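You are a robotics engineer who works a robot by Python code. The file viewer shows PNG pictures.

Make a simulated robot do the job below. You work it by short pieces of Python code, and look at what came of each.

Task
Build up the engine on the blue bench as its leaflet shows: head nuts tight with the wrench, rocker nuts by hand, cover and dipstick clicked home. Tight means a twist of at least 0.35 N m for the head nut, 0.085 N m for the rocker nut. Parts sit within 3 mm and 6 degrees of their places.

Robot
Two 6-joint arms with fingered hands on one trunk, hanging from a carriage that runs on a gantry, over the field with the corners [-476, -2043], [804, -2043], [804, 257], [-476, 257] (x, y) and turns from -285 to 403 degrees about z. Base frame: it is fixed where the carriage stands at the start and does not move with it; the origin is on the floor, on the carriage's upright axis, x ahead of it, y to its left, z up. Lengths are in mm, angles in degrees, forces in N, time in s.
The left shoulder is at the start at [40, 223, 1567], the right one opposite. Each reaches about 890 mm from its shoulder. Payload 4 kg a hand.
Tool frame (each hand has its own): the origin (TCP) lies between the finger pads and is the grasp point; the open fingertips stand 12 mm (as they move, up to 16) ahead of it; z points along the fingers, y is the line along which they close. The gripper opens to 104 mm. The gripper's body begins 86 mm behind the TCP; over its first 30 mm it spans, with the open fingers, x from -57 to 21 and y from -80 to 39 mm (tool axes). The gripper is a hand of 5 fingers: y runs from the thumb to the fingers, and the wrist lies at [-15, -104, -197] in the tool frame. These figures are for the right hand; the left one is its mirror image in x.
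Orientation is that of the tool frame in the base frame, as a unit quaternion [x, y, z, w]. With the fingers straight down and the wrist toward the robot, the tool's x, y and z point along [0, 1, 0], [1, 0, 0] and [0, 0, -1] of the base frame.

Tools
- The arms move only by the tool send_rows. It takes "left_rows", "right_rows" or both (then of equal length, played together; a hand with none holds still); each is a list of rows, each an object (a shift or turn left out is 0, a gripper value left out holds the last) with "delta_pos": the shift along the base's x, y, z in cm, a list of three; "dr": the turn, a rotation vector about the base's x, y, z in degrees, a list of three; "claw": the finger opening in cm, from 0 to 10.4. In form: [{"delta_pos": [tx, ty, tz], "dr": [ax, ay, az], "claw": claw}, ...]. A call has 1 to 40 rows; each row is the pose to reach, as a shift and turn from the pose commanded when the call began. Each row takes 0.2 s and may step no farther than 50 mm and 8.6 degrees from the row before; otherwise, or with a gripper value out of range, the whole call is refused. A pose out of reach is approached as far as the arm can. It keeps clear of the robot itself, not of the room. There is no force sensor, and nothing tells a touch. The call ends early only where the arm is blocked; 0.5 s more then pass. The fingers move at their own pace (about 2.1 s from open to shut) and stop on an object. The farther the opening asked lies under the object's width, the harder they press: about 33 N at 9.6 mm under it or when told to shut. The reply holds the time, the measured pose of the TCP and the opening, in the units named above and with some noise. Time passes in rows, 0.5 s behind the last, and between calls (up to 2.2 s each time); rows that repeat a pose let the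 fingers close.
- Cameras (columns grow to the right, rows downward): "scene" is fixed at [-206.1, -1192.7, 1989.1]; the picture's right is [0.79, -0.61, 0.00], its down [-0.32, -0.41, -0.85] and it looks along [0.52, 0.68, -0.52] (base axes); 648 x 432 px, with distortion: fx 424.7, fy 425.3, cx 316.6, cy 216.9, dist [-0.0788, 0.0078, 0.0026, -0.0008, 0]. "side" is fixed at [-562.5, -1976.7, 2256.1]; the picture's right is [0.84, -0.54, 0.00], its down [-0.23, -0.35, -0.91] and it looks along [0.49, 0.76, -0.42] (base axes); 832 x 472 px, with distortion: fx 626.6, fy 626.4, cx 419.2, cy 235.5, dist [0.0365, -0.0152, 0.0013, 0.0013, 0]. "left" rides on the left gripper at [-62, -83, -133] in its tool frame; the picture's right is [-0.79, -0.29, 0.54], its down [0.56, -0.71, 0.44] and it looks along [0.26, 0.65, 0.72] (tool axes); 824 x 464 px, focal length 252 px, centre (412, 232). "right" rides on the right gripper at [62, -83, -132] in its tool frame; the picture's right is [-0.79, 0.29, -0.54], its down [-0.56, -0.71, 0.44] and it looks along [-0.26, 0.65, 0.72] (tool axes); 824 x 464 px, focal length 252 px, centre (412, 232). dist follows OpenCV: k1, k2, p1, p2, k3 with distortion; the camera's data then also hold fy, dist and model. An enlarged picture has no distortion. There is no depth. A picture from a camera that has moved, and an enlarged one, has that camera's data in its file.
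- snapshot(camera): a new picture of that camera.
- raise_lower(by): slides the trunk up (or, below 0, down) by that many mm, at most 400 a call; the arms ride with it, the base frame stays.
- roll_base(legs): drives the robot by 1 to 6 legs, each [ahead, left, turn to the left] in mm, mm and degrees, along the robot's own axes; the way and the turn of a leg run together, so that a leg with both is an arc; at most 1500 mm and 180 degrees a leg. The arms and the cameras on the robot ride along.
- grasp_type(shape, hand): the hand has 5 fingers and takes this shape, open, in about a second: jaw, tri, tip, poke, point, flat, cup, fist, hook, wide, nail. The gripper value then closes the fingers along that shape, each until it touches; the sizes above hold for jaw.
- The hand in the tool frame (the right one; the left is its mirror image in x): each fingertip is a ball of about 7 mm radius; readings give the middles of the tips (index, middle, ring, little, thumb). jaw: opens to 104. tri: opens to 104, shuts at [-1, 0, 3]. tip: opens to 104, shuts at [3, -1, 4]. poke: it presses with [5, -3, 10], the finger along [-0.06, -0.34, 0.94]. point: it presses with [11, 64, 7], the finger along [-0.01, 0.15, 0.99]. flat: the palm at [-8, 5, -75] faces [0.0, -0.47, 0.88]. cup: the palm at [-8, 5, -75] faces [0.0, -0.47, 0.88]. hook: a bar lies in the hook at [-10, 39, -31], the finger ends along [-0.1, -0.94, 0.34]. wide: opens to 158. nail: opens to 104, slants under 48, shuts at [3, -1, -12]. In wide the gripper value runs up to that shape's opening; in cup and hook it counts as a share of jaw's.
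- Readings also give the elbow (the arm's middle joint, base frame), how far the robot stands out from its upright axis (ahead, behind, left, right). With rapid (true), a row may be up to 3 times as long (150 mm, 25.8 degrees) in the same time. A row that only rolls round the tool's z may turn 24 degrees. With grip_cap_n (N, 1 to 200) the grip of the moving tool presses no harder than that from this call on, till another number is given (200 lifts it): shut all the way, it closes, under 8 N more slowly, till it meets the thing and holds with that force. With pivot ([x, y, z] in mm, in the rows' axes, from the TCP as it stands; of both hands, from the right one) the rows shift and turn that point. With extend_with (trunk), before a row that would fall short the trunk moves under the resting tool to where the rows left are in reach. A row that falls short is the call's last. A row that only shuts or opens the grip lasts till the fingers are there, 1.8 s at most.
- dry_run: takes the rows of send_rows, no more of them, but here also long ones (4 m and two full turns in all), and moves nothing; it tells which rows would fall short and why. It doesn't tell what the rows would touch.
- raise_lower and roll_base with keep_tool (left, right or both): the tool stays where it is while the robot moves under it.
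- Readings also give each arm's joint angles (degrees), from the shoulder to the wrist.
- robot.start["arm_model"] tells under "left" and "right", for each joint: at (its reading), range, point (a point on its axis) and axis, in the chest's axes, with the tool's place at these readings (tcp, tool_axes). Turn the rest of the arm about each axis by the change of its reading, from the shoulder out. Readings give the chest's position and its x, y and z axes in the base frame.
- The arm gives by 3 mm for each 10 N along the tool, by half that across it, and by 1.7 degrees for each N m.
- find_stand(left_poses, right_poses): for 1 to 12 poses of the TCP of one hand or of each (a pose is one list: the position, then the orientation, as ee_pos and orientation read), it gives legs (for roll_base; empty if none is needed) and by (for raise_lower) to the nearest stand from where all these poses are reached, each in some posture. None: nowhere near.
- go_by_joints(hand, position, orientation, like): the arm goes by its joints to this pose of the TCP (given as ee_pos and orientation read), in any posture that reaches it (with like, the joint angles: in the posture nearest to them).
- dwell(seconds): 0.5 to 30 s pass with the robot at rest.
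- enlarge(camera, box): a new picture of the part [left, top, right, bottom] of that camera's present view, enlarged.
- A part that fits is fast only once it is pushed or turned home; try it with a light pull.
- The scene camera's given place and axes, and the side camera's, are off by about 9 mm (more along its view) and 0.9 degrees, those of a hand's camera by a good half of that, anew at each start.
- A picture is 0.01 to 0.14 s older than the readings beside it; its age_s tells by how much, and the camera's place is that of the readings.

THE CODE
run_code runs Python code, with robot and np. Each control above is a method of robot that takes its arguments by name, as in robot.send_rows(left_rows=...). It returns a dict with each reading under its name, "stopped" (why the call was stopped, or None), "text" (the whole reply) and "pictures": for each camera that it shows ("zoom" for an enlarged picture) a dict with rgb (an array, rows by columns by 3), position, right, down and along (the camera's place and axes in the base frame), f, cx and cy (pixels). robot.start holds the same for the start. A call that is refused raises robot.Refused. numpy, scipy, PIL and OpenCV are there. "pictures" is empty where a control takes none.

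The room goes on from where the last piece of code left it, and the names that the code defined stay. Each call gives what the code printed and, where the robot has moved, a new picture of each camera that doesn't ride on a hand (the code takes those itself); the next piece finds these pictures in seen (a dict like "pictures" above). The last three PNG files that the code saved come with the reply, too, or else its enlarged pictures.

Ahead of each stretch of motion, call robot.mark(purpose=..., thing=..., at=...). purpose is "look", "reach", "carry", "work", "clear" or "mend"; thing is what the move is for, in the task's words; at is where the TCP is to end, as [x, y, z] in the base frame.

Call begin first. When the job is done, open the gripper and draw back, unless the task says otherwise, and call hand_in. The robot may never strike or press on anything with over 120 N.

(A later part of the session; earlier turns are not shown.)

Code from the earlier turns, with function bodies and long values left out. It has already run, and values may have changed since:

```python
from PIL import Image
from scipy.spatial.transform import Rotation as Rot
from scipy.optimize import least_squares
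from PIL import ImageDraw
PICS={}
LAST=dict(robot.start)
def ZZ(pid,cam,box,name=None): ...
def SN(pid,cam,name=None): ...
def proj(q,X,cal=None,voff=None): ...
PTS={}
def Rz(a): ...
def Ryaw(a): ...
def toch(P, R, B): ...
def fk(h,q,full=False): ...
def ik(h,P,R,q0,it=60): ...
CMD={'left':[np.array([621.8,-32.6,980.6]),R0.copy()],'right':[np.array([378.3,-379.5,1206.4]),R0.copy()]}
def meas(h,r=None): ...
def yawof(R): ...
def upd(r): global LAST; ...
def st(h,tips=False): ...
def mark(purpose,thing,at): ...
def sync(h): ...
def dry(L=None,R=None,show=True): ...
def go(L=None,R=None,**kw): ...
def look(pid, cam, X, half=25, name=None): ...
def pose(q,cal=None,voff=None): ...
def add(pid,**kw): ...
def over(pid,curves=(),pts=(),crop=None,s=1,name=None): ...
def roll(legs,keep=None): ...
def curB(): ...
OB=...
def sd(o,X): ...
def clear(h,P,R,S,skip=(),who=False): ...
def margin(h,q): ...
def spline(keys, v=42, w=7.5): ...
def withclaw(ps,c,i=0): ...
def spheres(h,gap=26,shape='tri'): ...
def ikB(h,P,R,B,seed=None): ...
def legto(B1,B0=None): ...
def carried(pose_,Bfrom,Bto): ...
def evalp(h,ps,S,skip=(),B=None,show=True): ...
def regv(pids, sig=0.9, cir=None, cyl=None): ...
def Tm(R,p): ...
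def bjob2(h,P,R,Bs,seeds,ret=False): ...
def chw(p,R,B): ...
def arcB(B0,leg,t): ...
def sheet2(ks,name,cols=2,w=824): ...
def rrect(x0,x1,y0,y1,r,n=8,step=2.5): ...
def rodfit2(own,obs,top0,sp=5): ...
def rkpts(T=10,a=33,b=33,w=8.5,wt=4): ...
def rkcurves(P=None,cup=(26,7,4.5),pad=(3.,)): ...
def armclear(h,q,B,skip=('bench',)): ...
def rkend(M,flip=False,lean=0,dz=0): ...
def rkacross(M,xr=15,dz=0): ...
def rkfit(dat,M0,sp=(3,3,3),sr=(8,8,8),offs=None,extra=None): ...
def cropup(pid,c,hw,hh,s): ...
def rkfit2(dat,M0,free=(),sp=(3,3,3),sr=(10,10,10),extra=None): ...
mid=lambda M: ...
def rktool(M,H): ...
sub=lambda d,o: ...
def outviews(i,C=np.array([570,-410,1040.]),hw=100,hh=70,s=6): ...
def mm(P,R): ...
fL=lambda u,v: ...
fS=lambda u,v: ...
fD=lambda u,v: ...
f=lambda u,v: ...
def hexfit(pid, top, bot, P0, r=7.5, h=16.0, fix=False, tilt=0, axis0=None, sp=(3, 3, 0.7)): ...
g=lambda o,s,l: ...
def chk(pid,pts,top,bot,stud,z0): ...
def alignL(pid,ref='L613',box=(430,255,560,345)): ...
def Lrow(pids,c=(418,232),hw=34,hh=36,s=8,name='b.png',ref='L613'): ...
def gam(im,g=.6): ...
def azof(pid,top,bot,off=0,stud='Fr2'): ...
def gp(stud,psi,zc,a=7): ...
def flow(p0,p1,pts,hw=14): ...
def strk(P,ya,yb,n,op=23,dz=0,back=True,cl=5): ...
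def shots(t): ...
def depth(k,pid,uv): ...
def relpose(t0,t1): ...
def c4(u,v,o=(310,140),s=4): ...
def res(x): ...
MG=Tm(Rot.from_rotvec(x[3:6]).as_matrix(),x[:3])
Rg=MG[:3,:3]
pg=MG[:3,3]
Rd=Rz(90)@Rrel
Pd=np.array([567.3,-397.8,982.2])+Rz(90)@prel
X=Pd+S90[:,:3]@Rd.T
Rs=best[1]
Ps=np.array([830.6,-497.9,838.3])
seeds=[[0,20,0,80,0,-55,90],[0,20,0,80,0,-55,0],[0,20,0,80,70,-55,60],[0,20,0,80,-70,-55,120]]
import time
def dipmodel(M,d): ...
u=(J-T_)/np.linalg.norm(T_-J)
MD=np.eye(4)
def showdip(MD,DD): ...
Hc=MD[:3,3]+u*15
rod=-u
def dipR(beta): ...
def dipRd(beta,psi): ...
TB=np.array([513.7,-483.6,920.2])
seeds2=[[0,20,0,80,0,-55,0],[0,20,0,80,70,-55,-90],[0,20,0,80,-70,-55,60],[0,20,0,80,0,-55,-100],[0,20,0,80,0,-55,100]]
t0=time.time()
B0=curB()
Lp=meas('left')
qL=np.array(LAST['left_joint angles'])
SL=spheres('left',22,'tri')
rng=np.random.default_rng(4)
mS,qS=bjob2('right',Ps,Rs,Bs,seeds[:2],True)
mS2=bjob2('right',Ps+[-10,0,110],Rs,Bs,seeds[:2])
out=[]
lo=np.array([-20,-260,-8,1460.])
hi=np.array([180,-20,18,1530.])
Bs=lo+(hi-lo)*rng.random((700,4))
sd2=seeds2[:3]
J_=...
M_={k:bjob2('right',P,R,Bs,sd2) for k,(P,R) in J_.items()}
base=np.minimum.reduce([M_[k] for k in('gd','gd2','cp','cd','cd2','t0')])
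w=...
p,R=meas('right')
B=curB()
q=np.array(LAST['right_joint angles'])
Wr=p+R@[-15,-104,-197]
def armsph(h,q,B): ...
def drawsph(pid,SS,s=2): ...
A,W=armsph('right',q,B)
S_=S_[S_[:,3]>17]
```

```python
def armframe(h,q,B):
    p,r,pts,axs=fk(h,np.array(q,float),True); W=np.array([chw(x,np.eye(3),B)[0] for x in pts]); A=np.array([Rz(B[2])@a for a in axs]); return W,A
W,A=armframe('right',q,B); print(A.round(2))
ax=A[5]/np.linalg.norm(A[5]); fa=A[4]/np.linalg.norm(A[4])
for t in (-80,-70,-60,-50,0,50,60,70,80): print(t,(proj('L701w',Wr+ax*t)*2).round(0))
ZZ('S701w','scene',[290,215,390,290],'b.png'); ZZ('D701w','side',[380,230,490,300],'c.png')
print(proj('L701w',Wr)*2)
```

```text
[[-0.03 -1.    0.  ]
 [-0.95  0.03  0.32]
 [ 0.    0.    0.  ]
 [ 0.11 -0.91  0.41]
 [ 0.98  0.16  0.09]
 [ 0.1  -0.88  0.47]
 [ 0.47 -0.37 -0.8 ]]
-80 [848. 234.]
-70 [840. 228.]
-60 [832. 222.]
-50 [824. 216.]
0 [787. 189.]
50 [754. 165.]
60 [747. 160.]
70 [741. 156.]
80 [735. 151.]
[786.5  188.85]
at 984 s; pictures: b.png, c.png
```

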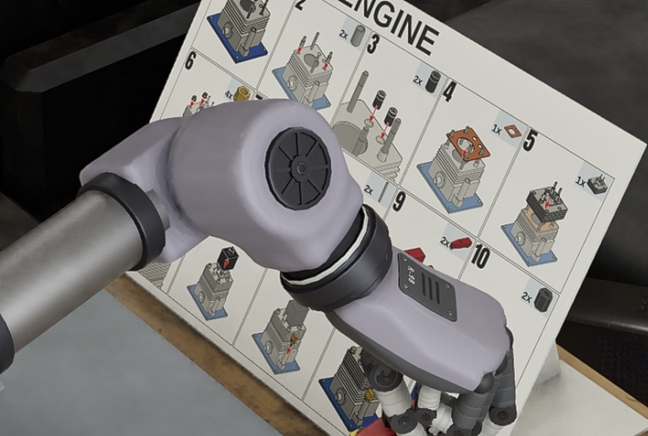

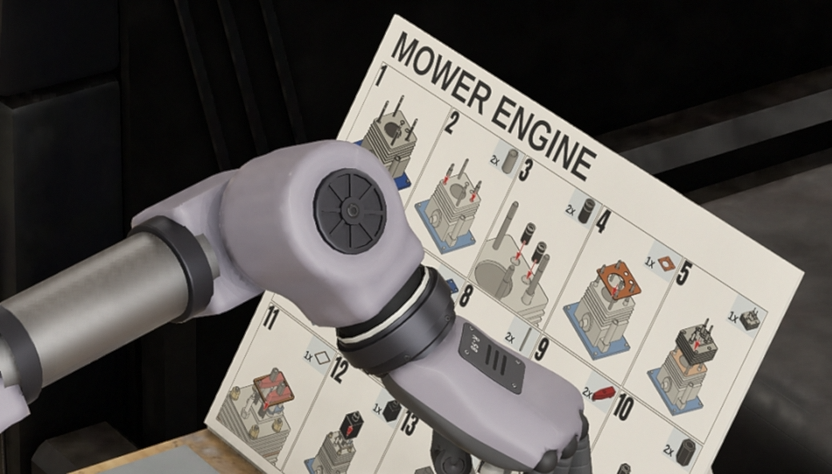

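```python
def wristsph(h,q,B):
    W,A=armframe(h,q,B); ax=A[5]/np.linalg.norm(A[5]); fa=A[4]/np.linalg.norm(A[4]); Wr=W[5]
    if fa@(W[5]-W[4])<0: fa=-fa
    sg=-1
    e3=np.cross(ax,fa); S=[]
    for t in (72*sg,25*sg,-27*sg):
        for th in np.arange(0,360,40): S.append(np.r_[Wr+ax*t+27*(np.cos(np.radians(th))*fa+np.sin(np.radians(th))*e3),24])
    for a in (40,65,90):
        for b in(-22,0,22): S.append(np.r_[Wr+ax*72*sg-fa*a+e3*b,24])
    for t in(40,0): S.append(np.r_[Wr+ax*t*sg-fa*95,42])
    return np.array(S)
def armclear2(h,q,B,skip=()):
    S=np.r_[armsph(h,q,B)[0],wristsph(h,q,B)]
    d={k:(sd(o,S[:,:3])-S[:,3]).min() for k,o in OB.items() if k not in skip}; k=min(d,key=d.get); return round(float(d[k]),0),k
drawsph('L701w',wristsph('right',q,curB())).save('a.png')
m,q_=ikB('right',Ps,Rs,[330,-135,10,1490]); print('old grasp',m,q_,armclear2('right',q_,[330,-135,10,1490]))
# mirror grasp
JT={'thumb':np.array([0,-51.3,2.3]),'index':np.array([10.2,49.8,3.3]),'middle':np.array([-10,50.6,4]),'ring':np.array([-30.2,50.7,0])}
def gfit(x):
    R=Rot.from_rotvec(np.radians(x[3:6])).as_matrix()@Ryaw(73); P=x[:3]
    G={k:Rg.T@(P+R@t-pg) for k,t in JT.items()}; Wd={k:P+R@t for k,t in JT.items()}
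    return P,R,G,Wd
def res(x):
    P,R,G,Wd=gfit(x); return [G['thumb'][0]+23.7,G['index'][0]+23.5,G['thumb'][1]+G['index'][1],G['thumb'][2]+.9,G['index'][2]+.9,Wd['middle'][2]-833.2]
s=least_squares(res,np.r_[823,-496,838,0,0,0]); Ps,Rs,G,Wd=gfit(s.x); print(s.x,yawof(Rs))
for k in JT: print(k,Wd[k],G[k])
Tg=np.linalg.inv(MG)@Tm(Ps,Rs) if True else None
MGd=Tm(np.array([567.3,-397.8,988.5]),Rz(-90)); Td=MGd@Tg; Pd,Rd=Td[:3,3],Td[:3,:3]; print(Pd,yawof(Rd),Rd)
for k in JT: print(k,Pd+Rd@JT[k])
SJ=spheres('right',88,'jaw'); X=Pd+SJ[:,:3]@Rd.T
for k,o in OB.items():
    d=(sd(o,X)-SJ[:,3]).min()
    if d<12: print(k,round(d,1))
print(clear('right',Ps,Rs,spheres('right',100,'jaw'),skip=('bench',),who=True))
```

```text
old grasp 21.1 [ 23.   6.   0.  36. -31. -76. 116.] (-33.0, 'leaflet')
[ 828.24 -497.26  838.47   -0.74    1.61   -0.68] 72.3369817866036
thumb [ 812.61 -546.16  837.24] [-23.7  -50.81  -0.9 ]
index [ 833.54 -446.76  834.38] [-23.5   50.81  -0.9 ]
middle [ 853.   -452.15  833.2 ] [-3.36 49.54  0.52]
ring [ 872.38 -458.14  836.73] [16.21 47.54  6.6 ]
Traceback (most recent call last):
  File "code660", line 28, in <module>
    Tg=np.linalg.inv(MG)@Tm(Ps,Rs) if True else None
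                         ~~^^^^^^^
  File "code264", line 3, in Tm
    M=np.eye(4); M[:3,:3]=R; M[:3,3]=p; return M
                             ~^^^^^^
ValueError: could not broadcast input array from shape (3,3) into shape (3,)
at 984 s; pictures: a.png
```

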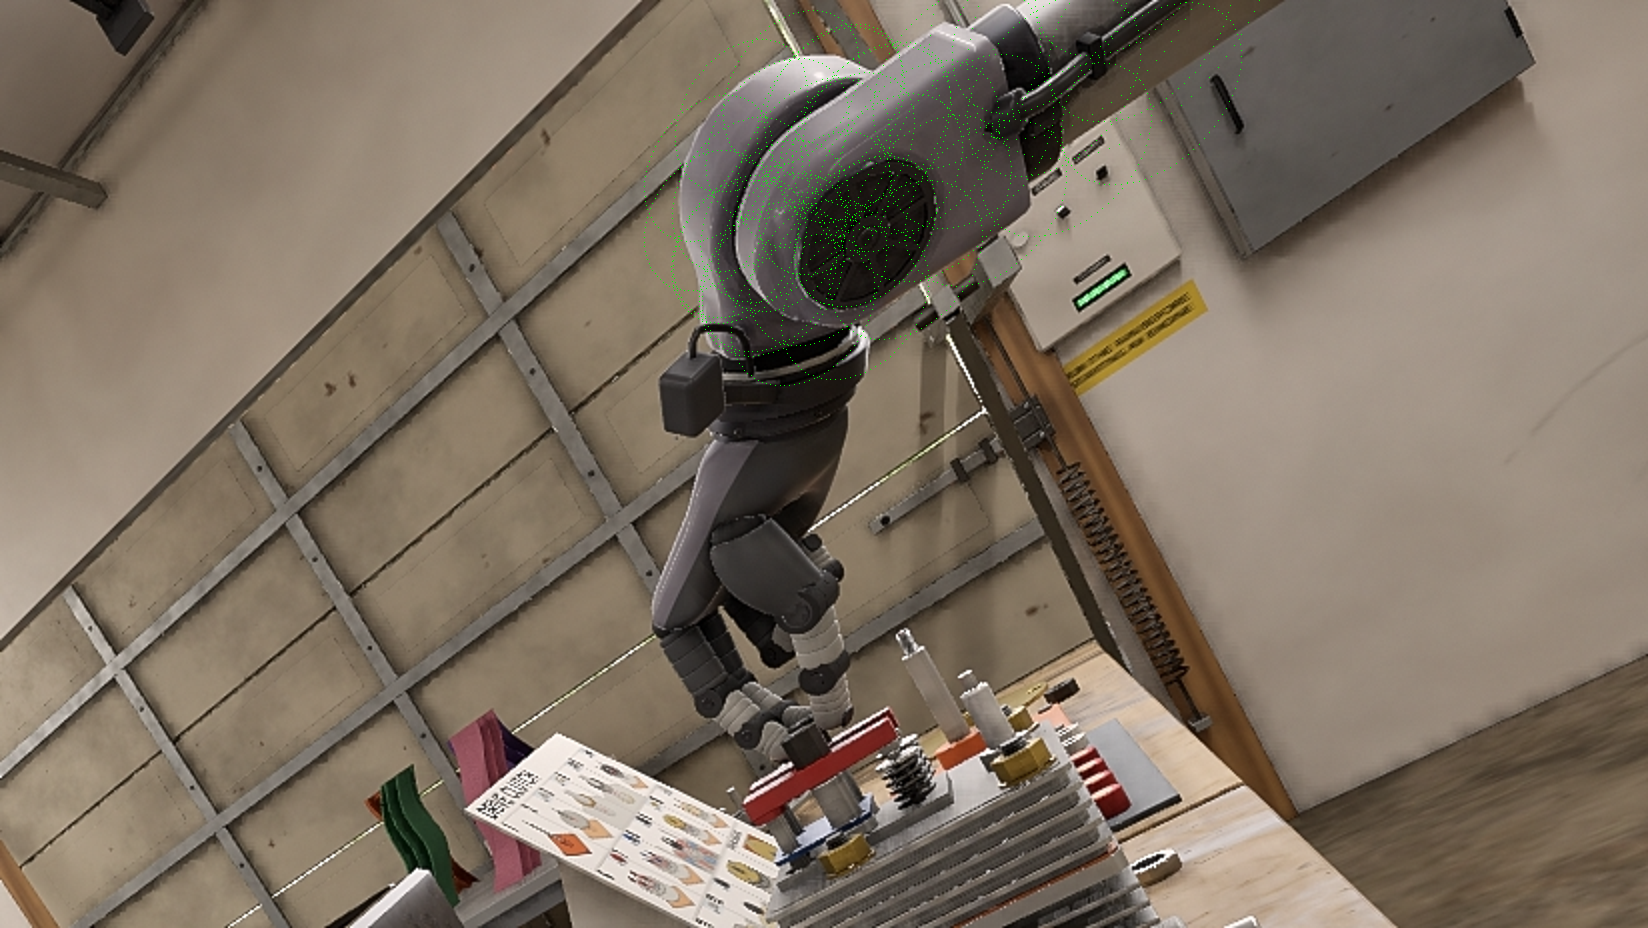

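```python
Tg=np.linalg.inv(MG)@Tm(Rs,Ps)
MGd=Tm(Rz(-90),np.array([567.3,-397.8,988.8])); Td=MGd@Tg; Pd,Rd=Td[:3,3],Td[:3,:3]; print(Pd,yawof(Rd),Rd)
for k in JT: print(k,Pd+Rd@JT[k])
SJ=spheres('right',88,'jaw'); X=Pd+SJ[:,:3]@Rd.T
for k,o in OB.items():
    d=(sd(o,X)-SJ[:,3]).min()
    if d<12: print(k,round(d,1))
print(clear('right',Ps,Rs,spheres('right',100,'jaw'),skip=('bench',),who=True))
rng=np.random.default_rng(5); lo=np.array([0,-800,-50,1400.]);hi=np.array([480,50,60,1580.]); Bs=lo+(hi-lo)*rng.random((5000,4))
sd3=[[0,20,0,80,0,-55,0],[0,20,0,80,70,-55,-90],[0,20,0,80,-70,-55,60]]
mS,qS=bjob2('right',Ps,Rs,Bs,sd3,True); mD,qD=bjob2('right',Pd,Rd,Bs,sd3,True); mD2=bjob2('right',Pd+[0,0,85],Rd,Bs,sd3)
w=np.minimum.reduce([mS,mD,mD2]); print((mS>5).sum(),(mD>5).sum(),(w>0).sum())
for j in np.argsort(-w)[:12]: print(Bs[j].round(0),round(mS[j]),round(mD[j]),round(mD2[j]),qS[j].round(0),qD[j].round(0),armclear2('right',qS[j],Bs[j]))
print('near pick stands')
c=np.hypot(Bs[:,0]-206,Bs[:,1]-25)+np.hypot(Bs[:,0]-45,Bs[:,1]+133)+3*np.abs(Bs[:,2]-4)+np.abs(Bs[:,3]-1490)
for j in [j for j in np.argsort(c) if mS[j]>14][:8]: print(Bs[j].round(0),round(mS[j]),qS[j].round(0),armclear2('right',qS[j],Bs[j]),clear('left',*carried(Lp,B0,Bs[j]),SL,who=True))
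```

```text
[ 567.5  -379.03  991.23] -5.783244494219603 [[ 0.1   0.99  0.01]
 [ 0.99 -0.1  -0.11]
 [-0.1   0.02 -0.99]]
thumb [ 516.49 -374.1   987.9 ]
index [ 618.11 -374.3   987.9 ]
middle [ 616.84 -394.44  989.32]
ring [ 614.84 -414.01  995.4 ]
engine -1.7
block 3.6
v1 6.8
plughex 8.9
nA 10.3
gplate 6.0
rod2 9.9
rk2 4.6
rk1 4.7
(np.float64(46.6), 'handle')
961 510 1
[  68. -488.   55. 1423.] 12 7 6 [ 27.  42.   0.  27.  78. -55. -76.] [ -5.  -6.   0. 114. -41. -91.  50.] (102.0, 'handle')
[ 132. -385.   51. 1436.] 15 3 0 [ -3.  49.   0.  57.  92. -48. -68.] [-24. -10.   0. 127. -42. -82.  48.] (99.0, 'handle')
[ 198. -267.   45. 1501.] 17 7 -1 [  5.  44.   0.  32. 101. -55. -98.] [-46.  -6.   0. 125. -41. -60.  59.] (99.0, 'handle')
[ 247. -232.   49. 1529.] 6 4 -1 [  -1.   45.    0.   21.  116.  -55. -113.] [-58.  -6.   0. 120. -49. -49.  77.] (90.0, 'truck')
[ 155. -366.   57. 1462.] 13 6 -3 [-15.  53.   0.  56. 110. -40. -77.] [-35.  -7.   0. 128. -41. -77.  59.] (103.0, 'handle')
[  91. -377.   59. 1439.] 10 10 -3 [  9.  52.   0.  25. 105. -56. -91.] [-31.  13.   0. 130. -27. -90.  68.] (101.0, 'handle')
[  82. -411.   42. 1402.] 10 -3 -5 [ 37.  36.   0.  25.  67. -61. -80.] [ -5. -16.   0. 119. -44. -85.  33.] (104.0, 'handle')
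[ 168. -423.   57. 1531.] 14 0 -6 [  8.  40.   0.  29. 100. -45. -92.] [-29. -13.   0. 111. -49. -69.  66.] (101.0, 'handle')
[ 204. -337.   57. 1513.] 16 1 -6 [-16.  47.   0.  48. 116. -40. -91.] [-45. -12.   0. 121. -48. -63.  69.] (101.0, 'handle')
[ 245. -283.   54. 1545.] 16 1 -7 [  -9.   43.    0.   31.  120.  -48. -108.] [-53. -12.   0. 116. -53. -51.  78.] (94.0, 'truck')
[ 102. -581.   56. 1428.] 24 -5 -7 [ 17.  36.   0.  51.  66. -50. -53.] [  3. -19.   0. 102. -54. -87.  53.] (95.0, 'handle')
[ 313. -179.   27. 1541.] 12 2 -7 [  14.   35.    0.   27.   87.  -59. -109.] [-56. -11.   0. 118. -46. -35.  53.] (93.0, 'truck')
near pick stands
[ 237. -147.   17. 1419.] 25 [ 27.  35.   0.  40.  69. -74. -92.] (89.0, 'rn2') (np.float64(205.0), 'bench')
[ 253. -184.   24. 1464.] 24 [ 14.  37.   0.  47.  77. -66. -89.] (103.0, 'handle') (np.float64(231.8), 'bench')
[ 309.  -92.   27. 1461.] 16 [ -2.  48.   0.  48.  98. -63. -99.] (100.0, 'handle') (np.float64(302.4), 'bench')
[ 304. -144.   26. 1491.] 21 [  3.  41.   0.  48.  89. -61. -96.] (100.0, 'handle') (np.float64(283.4), 'bench')
[ 284.  -96.   21. 1403.] 16 [  4.  48.   0.  59.  88. -69. -87.] (100.0, 'rn2') (np.float64(243.8), 'bench')
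[ 290. -137.   -2. 1410.] 16 [ 42.  16.   0.  31.  49. -78. -97.] (84.0, 'rn2') (np.float64(71.0), 'leaflet')
[ 164. -200.   30. 1406.] 17 [ 27.  42.   0.  32.  77. -70. -91.] (102.0, 'handle') (np.float64(202.4), 'bench')
[ 327. -135.   20. 1496.] 24 [  9.  37.   0.  47.  81. -65. -97.] (101.0, 'handle') (np.float64(247.7), 'leaflet')
at 984 s; pictures: none, as the robot has not moved
```

```python
for B in ([330,-150,18,1515],[350,-160,16,1515],[340,-190,18,1515],[360,-180,12,1515],[300,-150,17,1485],[320,-160,14,1485]):
    m,q_=bjob2('right',Ps,Rs,np.array([B],float),sd3,True); print(B,m.round(0),q_.round(0),armclear2('right',q_[0],B),clear('left',*carried(Lp,B0,B),SL,who=True),carried((np.array([575,-420,1110.]),Ryaw(-25)),B0,B)[0])
J_['gd']=(Pd,Rd); J_['gd2']=(Pd+[0,0,90],Rd)
Bs=np.array([[45,-133,7,1489],[45,-160,12,1515],[70,-140,10,1515],[90,-130,8,1515],[100,-110,5,1515],[30,-180,14,1485],[60,-150,12,1485]],float)
M_={k:bjob2('right',P,R,Bs,sd2) for k,(P,R) in J_.items() if '70' not in k}
for j,B in enumerate(Bs): print(B,{k:round(v[j]) for k,v in M_.items()})
```

```text
[330, -150, 18, 1515] [25.] [[  14.   32.    0.   40.   76.  -64. -100.]] (100.0, 'handle') (np.float64(230.8), 'leaflet') [ 827.93 -443.19 1110.3 ]
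[350, -160, 16, 1515] [28.] [[  9.  31.   0.  50.  74. -64. -95.]] (101.0, 'handle') (np.float64(195.2), 'leaflet') [ 837.39 -470.39 1110.3 ]
[340, -190, 18, 1515] [28.] [[  6.  30.   0.  55.  72. -62. -90.]] (102.0, 'handle') (np.float64(200.0), 'leaflet') [ 837.93 -483.19 1110.3 ]
[360, -180, 12, 1515] [31.] [[ 10.  26.   0.  54.  67. -65. -92.]] (102.0, 'handle') (np.float64(144.2), 'leaflet') [ 824.55 -523.63 1110.3 ]
[300, -150, 17, 1485] [26.] [[ 18.  33.   0.  41.  73. -67. -97.]] (101.0, 'handle') (np.float64(231.8), 'leaflet') [ 792.73 -451.84 1080.3 ]
[320, -160, 14, 1485] [28.] [[ 15.  30.   0.  50.  69. -68. -92.]] (102.0, 'handle') (np.float64(188.1), 'leaflet') [ 796.26 -487.21 1080.3 ]
[  45. -133.    7. 1489.] {'gd': 12, 'gd2': 13, 'cp': 24, 'cd': 22, 'cd2': 20, 'dp35': 28, 'dd35': 19, 'de35': 18, 'dp50': 9, 'dd50': 21, 'de50': 15, 't0': 27, 't1': 25, 't2': 24}
[  45. -160.   12. 1515.] {'gd': 13, 'gd2': 13, 'cp': 25, 'cd': 23, 'cd2': 18, 'dp35': 28, 'dd35': 14, 'de35': 18, 'dp50': 3, 'dd50': 21, 'de50': 15, 't0': 28, 't1': 24, 't2': 24}
[  70. -140.   10. 1515.] {'gd': 14, 'gd2': 14, 'cp': 26, 'cd': 25, 'cd2': 15, 'dp35': 27, 'dd35': 12, 'de35': 18, 'dp50': 2, 'dd50': 20, 'de50': 14, 't0': 26, 't1': 23, 't2': 26}
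[  90. -130.    8. 1515.] {'gd': 13, 'gd2': 12, 'cp': 27, 'cd': 24, 'cd2': 13, 'dp35': 26, 'dd35': 15, 'de35': 18, 'dp50': 0, 'dd50': 20, 'de50': 14, 't0': 26, 't1': 23, 't2': 25}
[ 100. -110.    5. 1515.] {'gd': 13, 'gd2': 13, 'cp': 28, 'cd': 24, 'cd2': 14, 'dp35': 24, 'dd35': -99, 'de35': 19, 'dp50': -1, 'dd50': 21, 'de50': 15, 't0': 26, 't1': 24, 't2': 26}
[  30. -180.   14. 1485.] {'gd': 13, 'gd2': 13, 'cp': 29, 'cd': 23, 'cd2': 17, 'dp35': 28, 'dd35': 21, 'de35': 15, 'dp50': 13, 'dd50': 18, 'de50': 11, 't0': 26, 't1': 22, 't2': 24}
[  60. -150.   12. 1485.] {'gd': 15, 'gd2': 15, 'cp': 29, 'cd': 24, 'cd2': 12, 'dp35': 30, 'dd35': 20, 'de35': 12, 'dp50': 10, 'dd50': 17, 'de50': 9, 't0': 24, 't1': 20, 't2': 27}
at 984 s; pictures: none, as the robot has not moved
```

```python
p0,Rc=CMD['right']; print(p0,yawof(Rc))
up=np.array([572,-422,1112.])
mark('clear','rocker nut',up)
ps=[(p0.copy(),Rc,25)]+spline([(p0,Rc),(p0+[0,0,22],Rc),(up,Ryaw(-18))],v=22,w=7)
evalp('right',ps,spheres('right',25,'tri'),skip=('rn2',))
go(R=ps,cap=200); st('right',True)
```

```text
[ 567.6 -415.  1043.7] -39.0
[ 568. -415. 1044.] -39 m 24 step 1 (np.float64(2.0), 'rk2') [-19.  25.   0. 116.  -4. -71.  52.]
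[ 568. -415. 1066.] -39 m 20 step 4 (np.float64(17.4), 'rs2') [-19.  28.   0. 120.  -3. -75.  53.]
[ 568. -416. 1084.] -32 m 16 step 7 (np.float64(32.0), 'rs2') [-21.  35.   0. 124.   4. -73.  51.]
[ 570. -418. 1099.] -25 m 14 step 9 (np.float64(46.0), 'rs2') [-25.  44.   0. 126.  11. -68.  52.]
[ 572. -422. 1112.] -18 m 11 step 12 (np.float64(57.6), 'rs2') [-30.  56.   0. 127.  16. -60.  56.]
min margin 10.8 max step 12 min clear 2.0
right t 986.4 pos [ 572.1 -420.2 1111.6] yaw -18.1 err [ 0.1  1.8 -0.4] [ 0.3   0.36 -0.14] gap 25.5 q [-29, 55, 0, 126, 17, -61, 54]
right t 986.4 pos [ 572.1 -420.2 1111.6] yaw -18.1 err [ 0.1  1.8 -0.4] [ 0.3   0.36 -0.14] gap 25.5 q [-29, 55, 0, 126, 17, -61, 54]
   tips [[6.6, 20.4, 3.7], [-9.9, 20.3, 4.7], [-26.6, -8.8, -55.4], [-42.4, -10.2, -63.0], [0.1, -19.8, 2.7]]
at 986 s; pictures: scene, side
```

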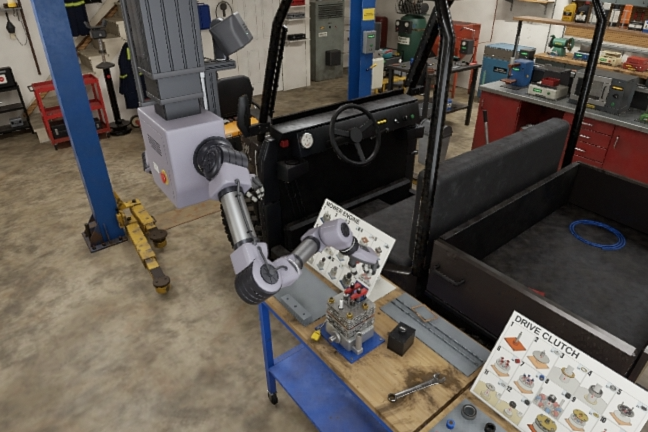

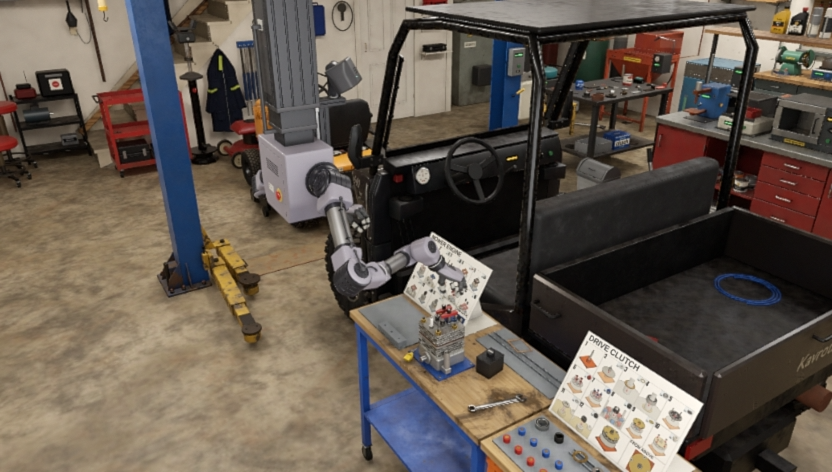

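```python
look('L702','left',[568,-398,1015],half=45)
look('R702','right',[560,-398,1000],half=62)
look('R702b','right',[545,-398,985],half=38)
look('R702g','right',[846,-501,833],half=50)
sheet2(['L702','R702','R702b','R702g'],'a.png')
```

```text
at 986 s; pictures: a.png
```

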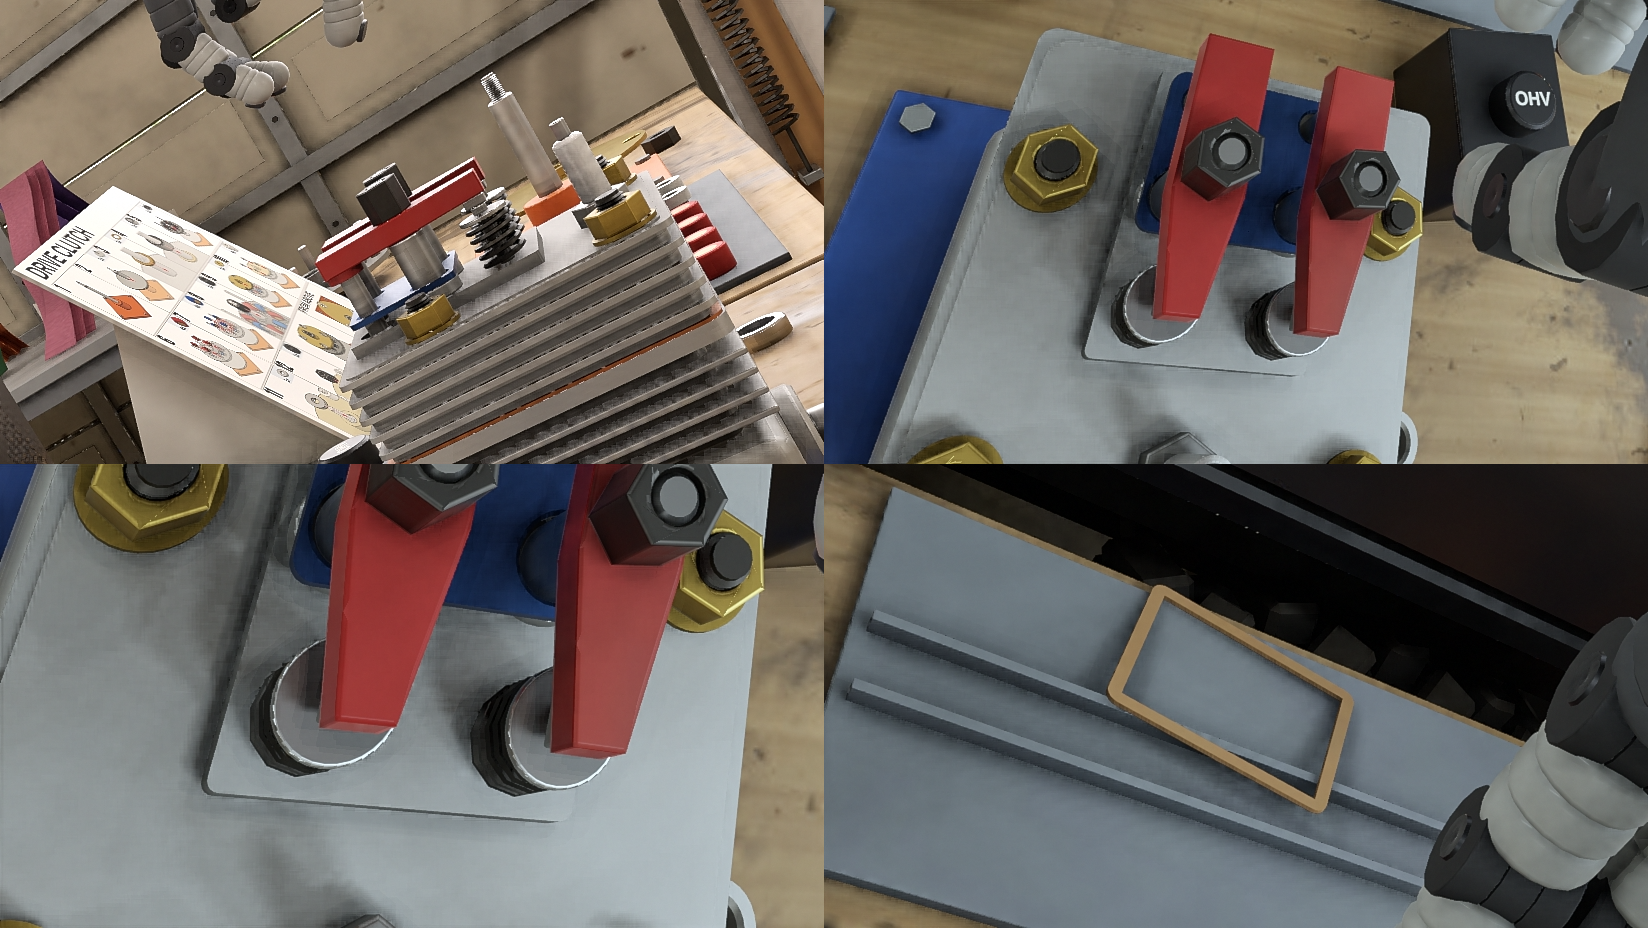

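```python
look('R702c','right',[510,-398,990],half=55,name='b.png')
add('R702',sB=(233,153),sC=(575,212),Fr1=(408.5,152),Fr2=(550,178))
regv(['R702','R702b','R702c'])
print({k:PTS[k] for k in ('sA','sB','sC','sD','Fr1','Fr2','Fplug')})
```

```text
R702 off [-0.11  1.13 -0.81] [-0.02  0.02 -0.01] res [ 2.3  0.5  3.9  0.6 -2.7 -0.6 -4.7 -0.2]
{'sA': array([ 501.24, -350.53,  996.36]), 'sB': array([ 572.98, -350.17,  996.53]), 'sC': array([ 573.06, -446.28,  996.4 ]), 'sD': array([ 501.14, -445.81,  996.23]), 'Fr1': array([ 567.81, -380.75, 1044.27]), 'Fr2': array([ 567.77, -414.63, 1044.31]), 'Fplug': array([ 503.7 , -397.32, 1025.7 ])}
at 986 s; pictures: b.png
```

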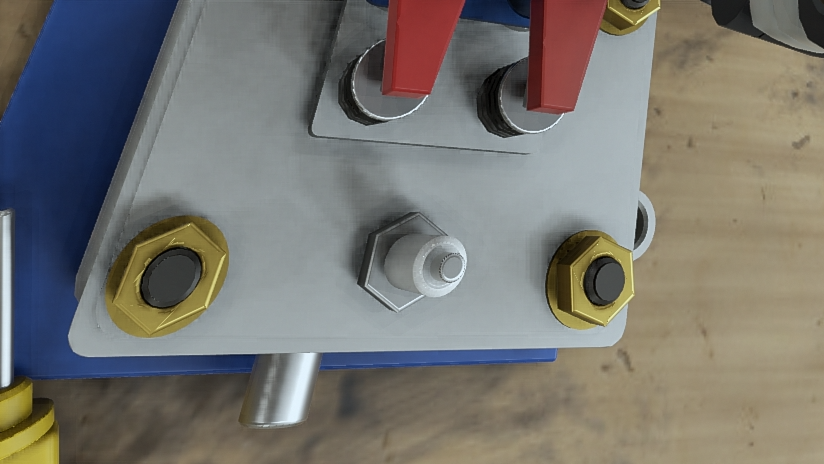

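```python
add('R702c',sA=(171.5,278),sD=(608.5,281),Fplug=(452,267))
regv(['R702','R702b','R702c'])
P2,_=rrect(529.3,605.3,-426.1,-369.5,2,step=1); blk=lambda z:np.c_[P2,np.full(len(P2),z)]
a=np.array(over('R702',[(blk(986.4),(0,255,0)),(blk(980.4),(255,0,255))],crop=(230,40,620,400),s=2.5))
b=np.array(over('R702b',[(blk(986.4),(0,255,0)),(blk(980.4),(255,0,255))],crop=(180,100,620,400),s=3))
Image.fromarray(a).save('a.png'); Image.fromarray(b).save('b.png')
```

```text
R702 off [ 0.18  0.87 -2.49] [-0.05 -0.02 -0.02] res [ 1.1  0.4  4.6  0.9 -2.8 -0.7 -3.9 -0.2  0.8 -0.9  0.7 -0.5 -2.7  4. ]
at 986 s; pictures: a.png, b.png
```

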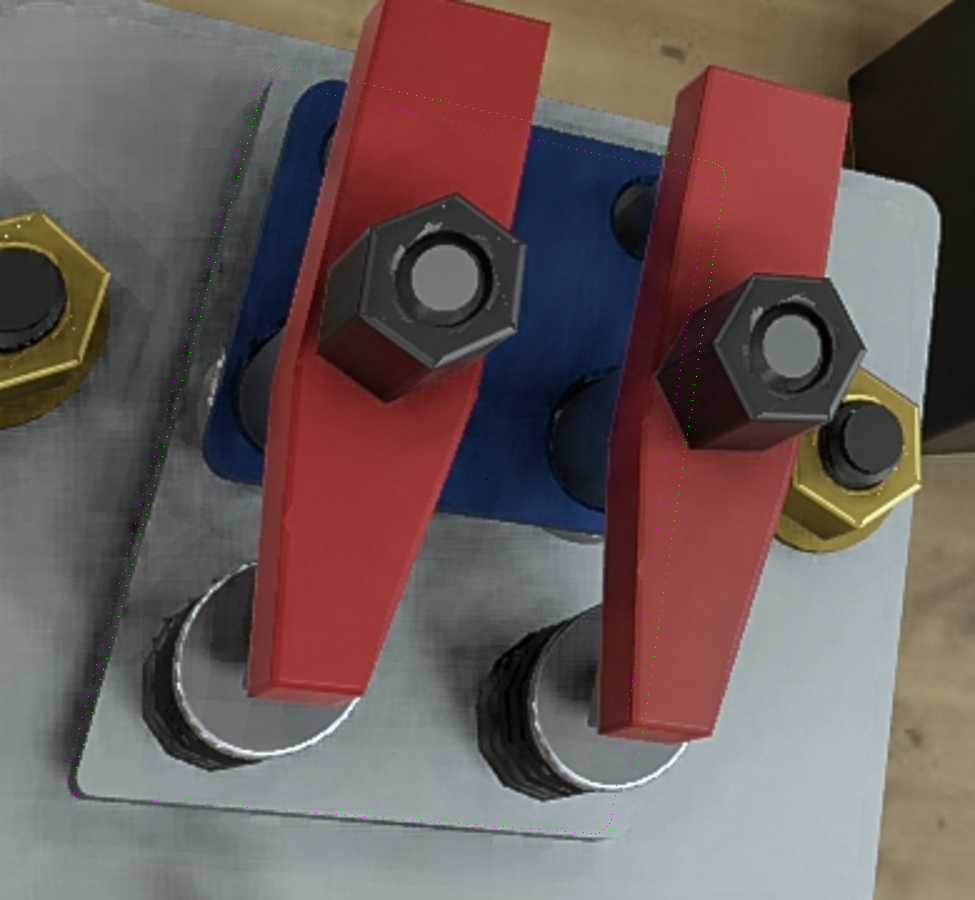

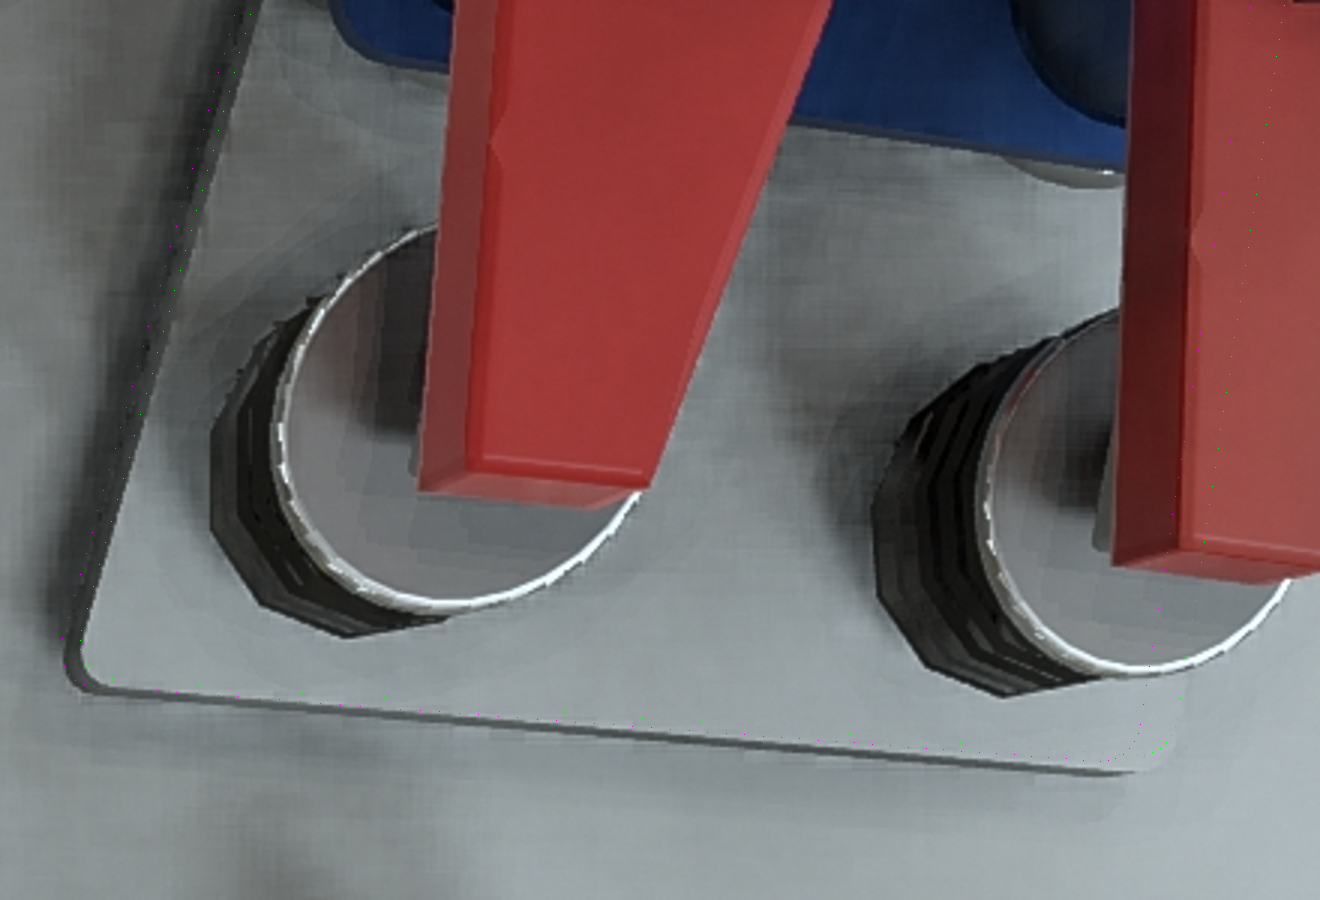

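```python
BLK=np.array([567.2,-398.2,980.4])
BS=[330,-165,15,curB()[3]]; B0=curB(); leg=legto(BS); print(leg)
Rp=meas('right'); qR=np.array(LAST['right_joint angles']); Lp=meas('left'); qL=np.array(LAST['left_joint angles']); SJo=spheres('right',104,'jaw')
ok=True
for t in np.linspace(0,1,7):
    B=arcB(B0,leg,t); c=(clear('right',*carried(Rp,B0,B),SJo,who=True),armclear2('right',qR,B),clear('left',*carried(Lp,B0,B),SL,who=True)); print(np.round(B),carried(Rp,B0,B)[0].round(0),c); ok&=min(x[0] for x in c)>25
assert ok
mark('reach','cover gasket',Ps)
upd(robot.grasp_type(shape='jaw',hand='right')); st('right',True)
roll([leg]); sync('right'); sync('left')
```

```text
[101.29520557216152, -203.9092194534649, 16.868114540264123]
[ 206.   25.   -2. 1515.] [ 572. -420. 1112.] ((np.float64(72.5), 'rn2'), (210.0, 'plug'), (np.float64(271.0), 'leaflet'))
[ 223.   -9.    1. 1515.] [ 610. -436. 1112.] ((np.float64(56.2), 'rn2'), (197.0, 'rn1'), (np.float64(259.0), 'leaflet'))
[ 241.  -42.    4. 1515.] [ 649. -450. 1112.] ((np.float64(61.4), 'rn2'), (186.0, 'rn2'), (np.float64(246.9), 'leaflet'))
[ 261.  -74.    7. 1515.] [ 688. -461. 1112.] ((np.float64(80.7), 'rk2'), (180.0, 'rn2'), (np.float64(234.7), 'leaflet'))
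[ 283. -106.    9. 1515.] [ 728. -471. 1112.] ((np.float64(104.3), 'rk2'), (182.0, 'rn2'), (np.float64(222.5), 'leaflet'))
[ 306. -136.   12. 1515.] [ 768. -479. 1112.] ((np.float64(135.9), 'rk2'), (192.0, 'rn2'), (np.float64(210.2), 'leaflet'))
[ 330. -165.   15. 1515.] [ 809. -485. 1112.] ((np.float64(130.9), 'truck'), (209.0, 'rn2'), (np.float64(197.9), 'leaflet'))
right t 987.3 pos [ 573.3 -422.8 1111.6] yaw -18.1 err [ 1.3 -0.8 -0.4] [ 0.24  0.45 -0.14] gap 98.1 q [-29, 55, 0, 126, 17, -61, 54]
   tips [[11.0, 58.3, 3.1], [-10.0, 57.6, 4.0], [-30.7, 51.7, 1.9], [-53.3, 45.3, -13.8], [0.5, -59.5, 2.4]]
left t 989.3 pos [ 623.1  216.4 1079.6] yaw -44.7 err [ 1.58 -0.04 -1.7 ] [-0.08 -0.05  0.08] gap 22.3 q [-15, 50, 0, 98, 130, -56, -91]
right t 989.3 pos [ 809.4 -487.3 1110.2] yaw -1.0 err [ 2.27  0.44 -2.1 ] [ 0.17  0.49 -0.12] gap 104.3 q [-29, 55, 0, 126, 17, -61, 54]
chest [ 326.1 -168.5 1515.1] 15.28
at 989 s; pictures: scene, side
```

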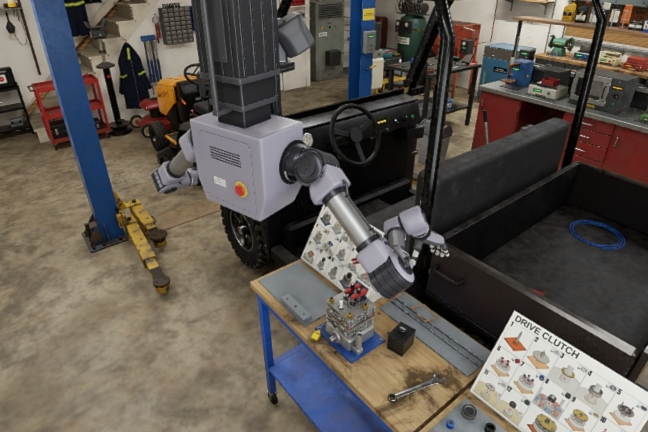

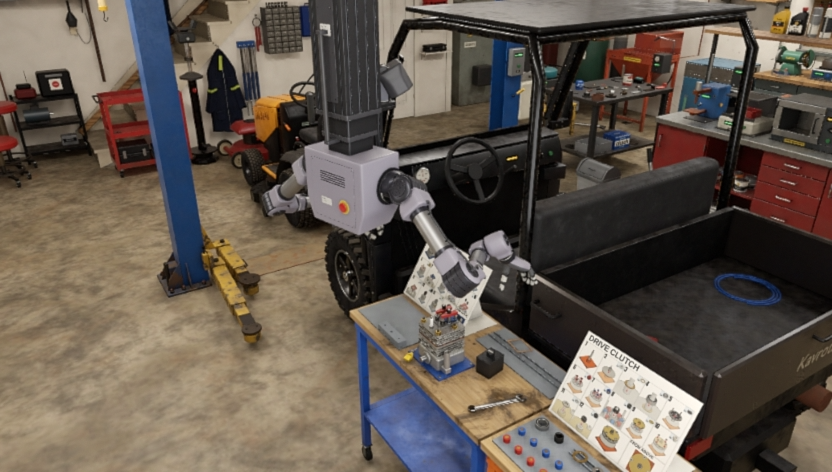

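```python
look('R703g','right',[846,-501,833],half=55,name='a.png')
def evalq(h,ps,S,skip=(),show=True):
    B=curB(); q=np.array(LAST[h+'_joint angles']); o=[]
    for p,R,_ in ps:
        q0=q; q,e=ik(h,*toch(p,R,B),q); c=clear(h,p,R,S,skip,who=True); ac=armclear2(h,q,B); o.append((margin(h,q) if e<.3 else -99,np.abs(q-q0).max(),c[0],ac[0]))
        if show: print(p.round(0),round(yawof(R)),'m %.0f step %.0f'%o[-1][:2],float(c[0]),c[1],ac,q.round(0))
    o=np.array(o); print('min margin %.1f max step %.0f min clear %.1f arm %.0f'%(o[:,0].min(),o[:,1].max(),o[:,2].min(),o[:,3].min())); return o
p0,Rc=CMD['right']
Ph=Ps+[0,0,26]
ps=spline([(p0,Rc),(np.array([826,-497,960.]),Ryaw(36)),(Ph+[0,0,22],Ryaw(65)),(Ph,Rs)],v=34,w=7.5)
evalq('right',ps,SJo); dry(R=ps)
```

```text
[ 814. -490. 1077.] 6 m 15 step 14 112.2 truck (190.0, 'rk2') [-26.  49.   0. 120.  20. -55.  40.]
[ 818. -493. 1044.] 13 m 18 step 15 94.1 handle (173.0, 'rk2') [-24.  45.   0. 114.  26. -50.  25.]
[ 822. -495. 1014.] 21 m 20 step 16 69.1 handle (163.0, 'rk2') [-21.  43.   0. 108.  34. -46.  10.]
[ 824. -496.  986.] 28 m 21 step 16 51.7 handle (157.0, 'rk2') [-18.  41.   0. 102.  43. -44.  -7.]
[ 826. -497.  961.] 36 m 22 step 16 40.4 handle (155.0, 'rk2') [-15.  39.   0.  96.  52. -45. -23.]
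[ 827. -497.  940.] 43 m 23 step 15 34.6 handle (155.0, 'rk2') [-11.  38.   0.  90.  60. -47. -38.]
[ 828. -497.  922.] 50 m 23 step 14 31.0 handle (157.0, 'rk2') [ -7.  37.   0.  84.  66. -51. -52.]
[ 828. -497.  905.] 58 m 24 step 13 28.7 handle (157.0, 'rn2') [ -3.  35.   0.  76.  71. -56. -65.]
[ 828. -497.  886.] 65 m 26 step 13 31.6 handle (142.0, 'handle') [  3.  33.   0.  67.  73. -61. -78.]
[ 828. -497.  864.] 72 m 28 step 13 25.6 bench (119.0, 'truck') [ 11.  31.   0.  54.  71. -67. -90.]
min margin 15.3 max step 16 min clear 25.6 arm 119
dry(10): every row is in reach
at 989 s; pictures: scene, side, a.png
```

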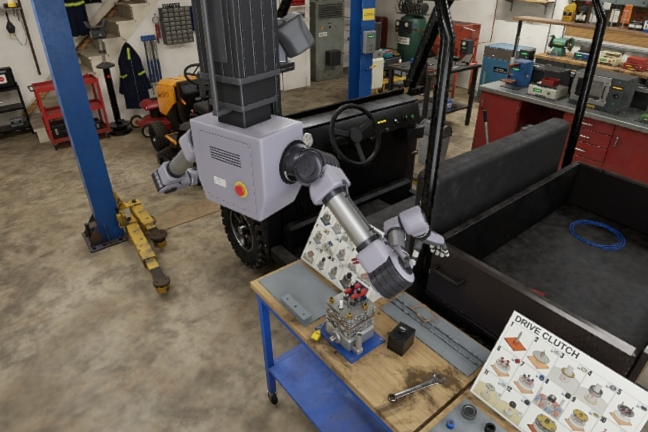

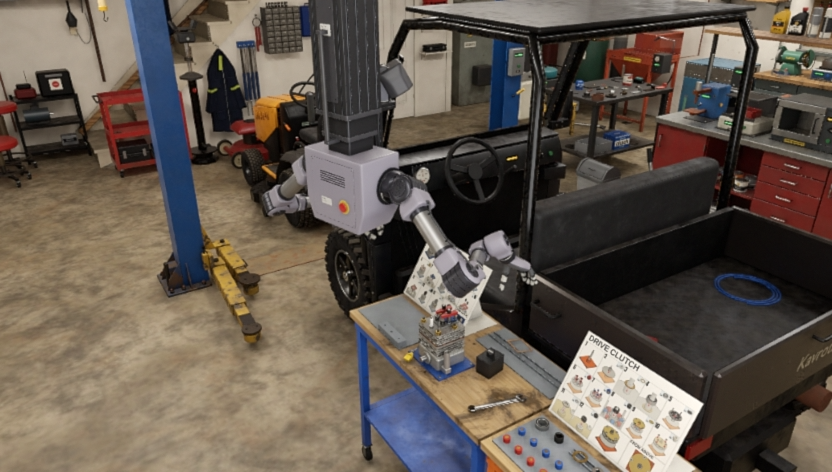

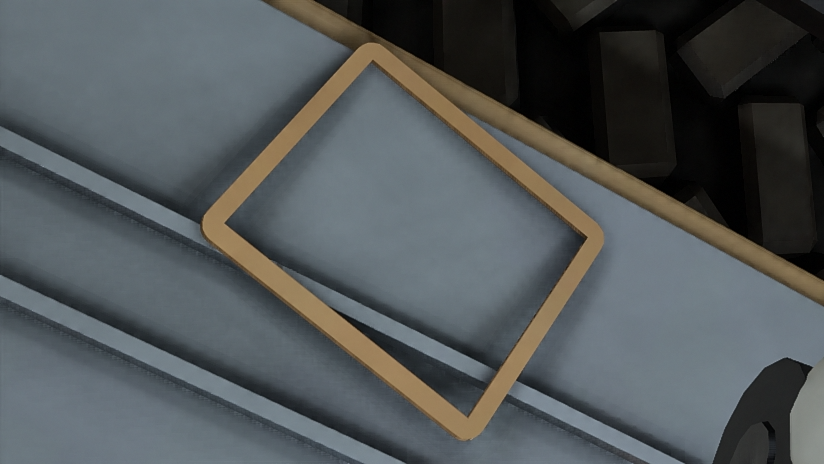

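```python
go(R=withclaw(ps,100)); st('right',True)
SN('R704f','right','a.png')
look('R704','right',[835,-497,838],half=62,name='b.png')
```

```text
right t 992.4 pos [ 829.5 -496.   865.3] yaw 72.3 err [1.26 1.26 0.83] [ 0.02 -0.22 -0.04] gap 97.2 q [11, 30, 0, 55, 71, -66, -90]
right t 992.4 pos [ 829.5 -496.   865.3] yaw 72.3 err [1.26 1.26 0.83] [ 0.02 -0.22 -0.04] gap 97.2 q [11, 30, 0, 55, 71, -66, -90]
   tips [[10.5, 54.6, 3.6], [-9.7, 57.5, 3.8], [-30.8, 57.9, 0.1], [-53.8, 50.6, -15.8], [0.2, -57.4, 2.2]]
at 992 s; pictures: scene, side, a.png, b.png
```

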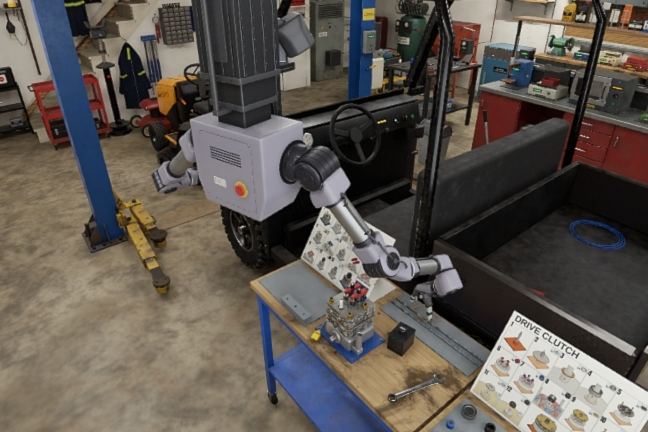

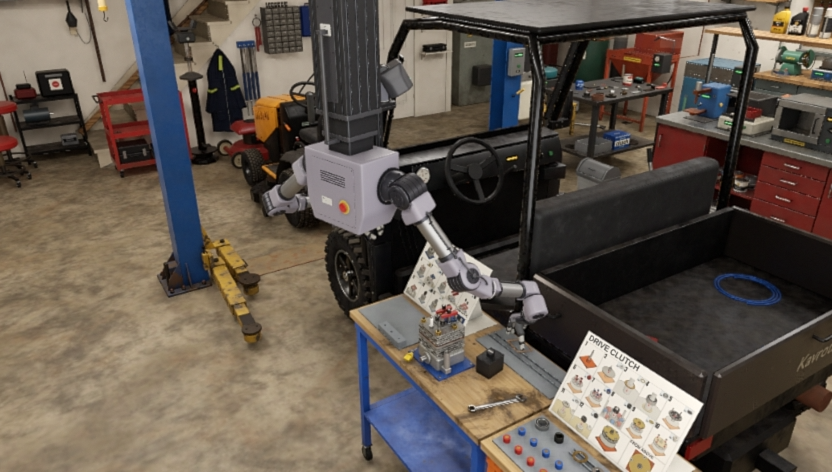

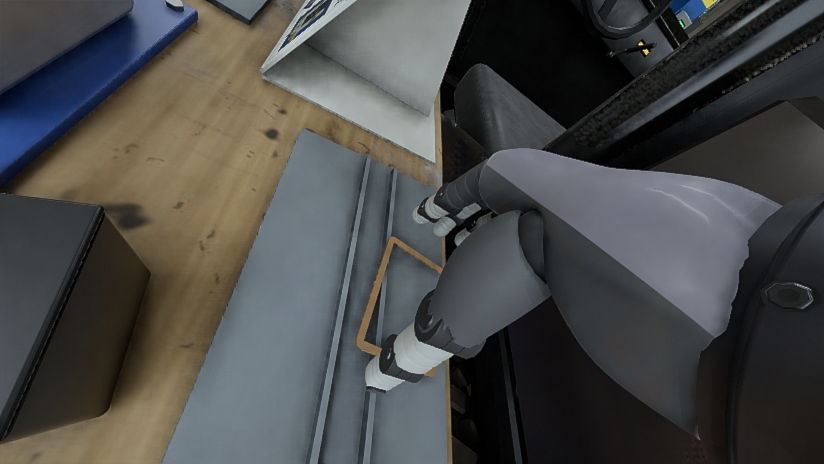

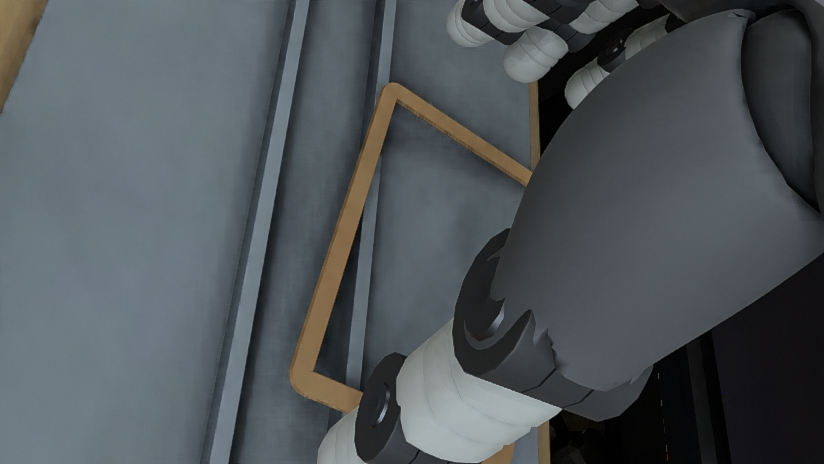

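```python
ZZ('R704a','right',[345,215,485,294]); ZZ('R704b','right',[320,305,460,384])
sheet2(['R704a','R704b'],'a.png',cols=1,w=1400)
im=[cropup('R703g',c,30,30,8) for c in((374,61),(586,237),(468,416),(225,222))]
Image.fromarray(np.hstack([i for i,o in im])).save('b.png'); print([o for i,o in im])
```

```text
[array([344,  31]), array([556, 207]), array([438, 386]), array([195, 192])]
at 992 s; pictures: a.png, b.png
```

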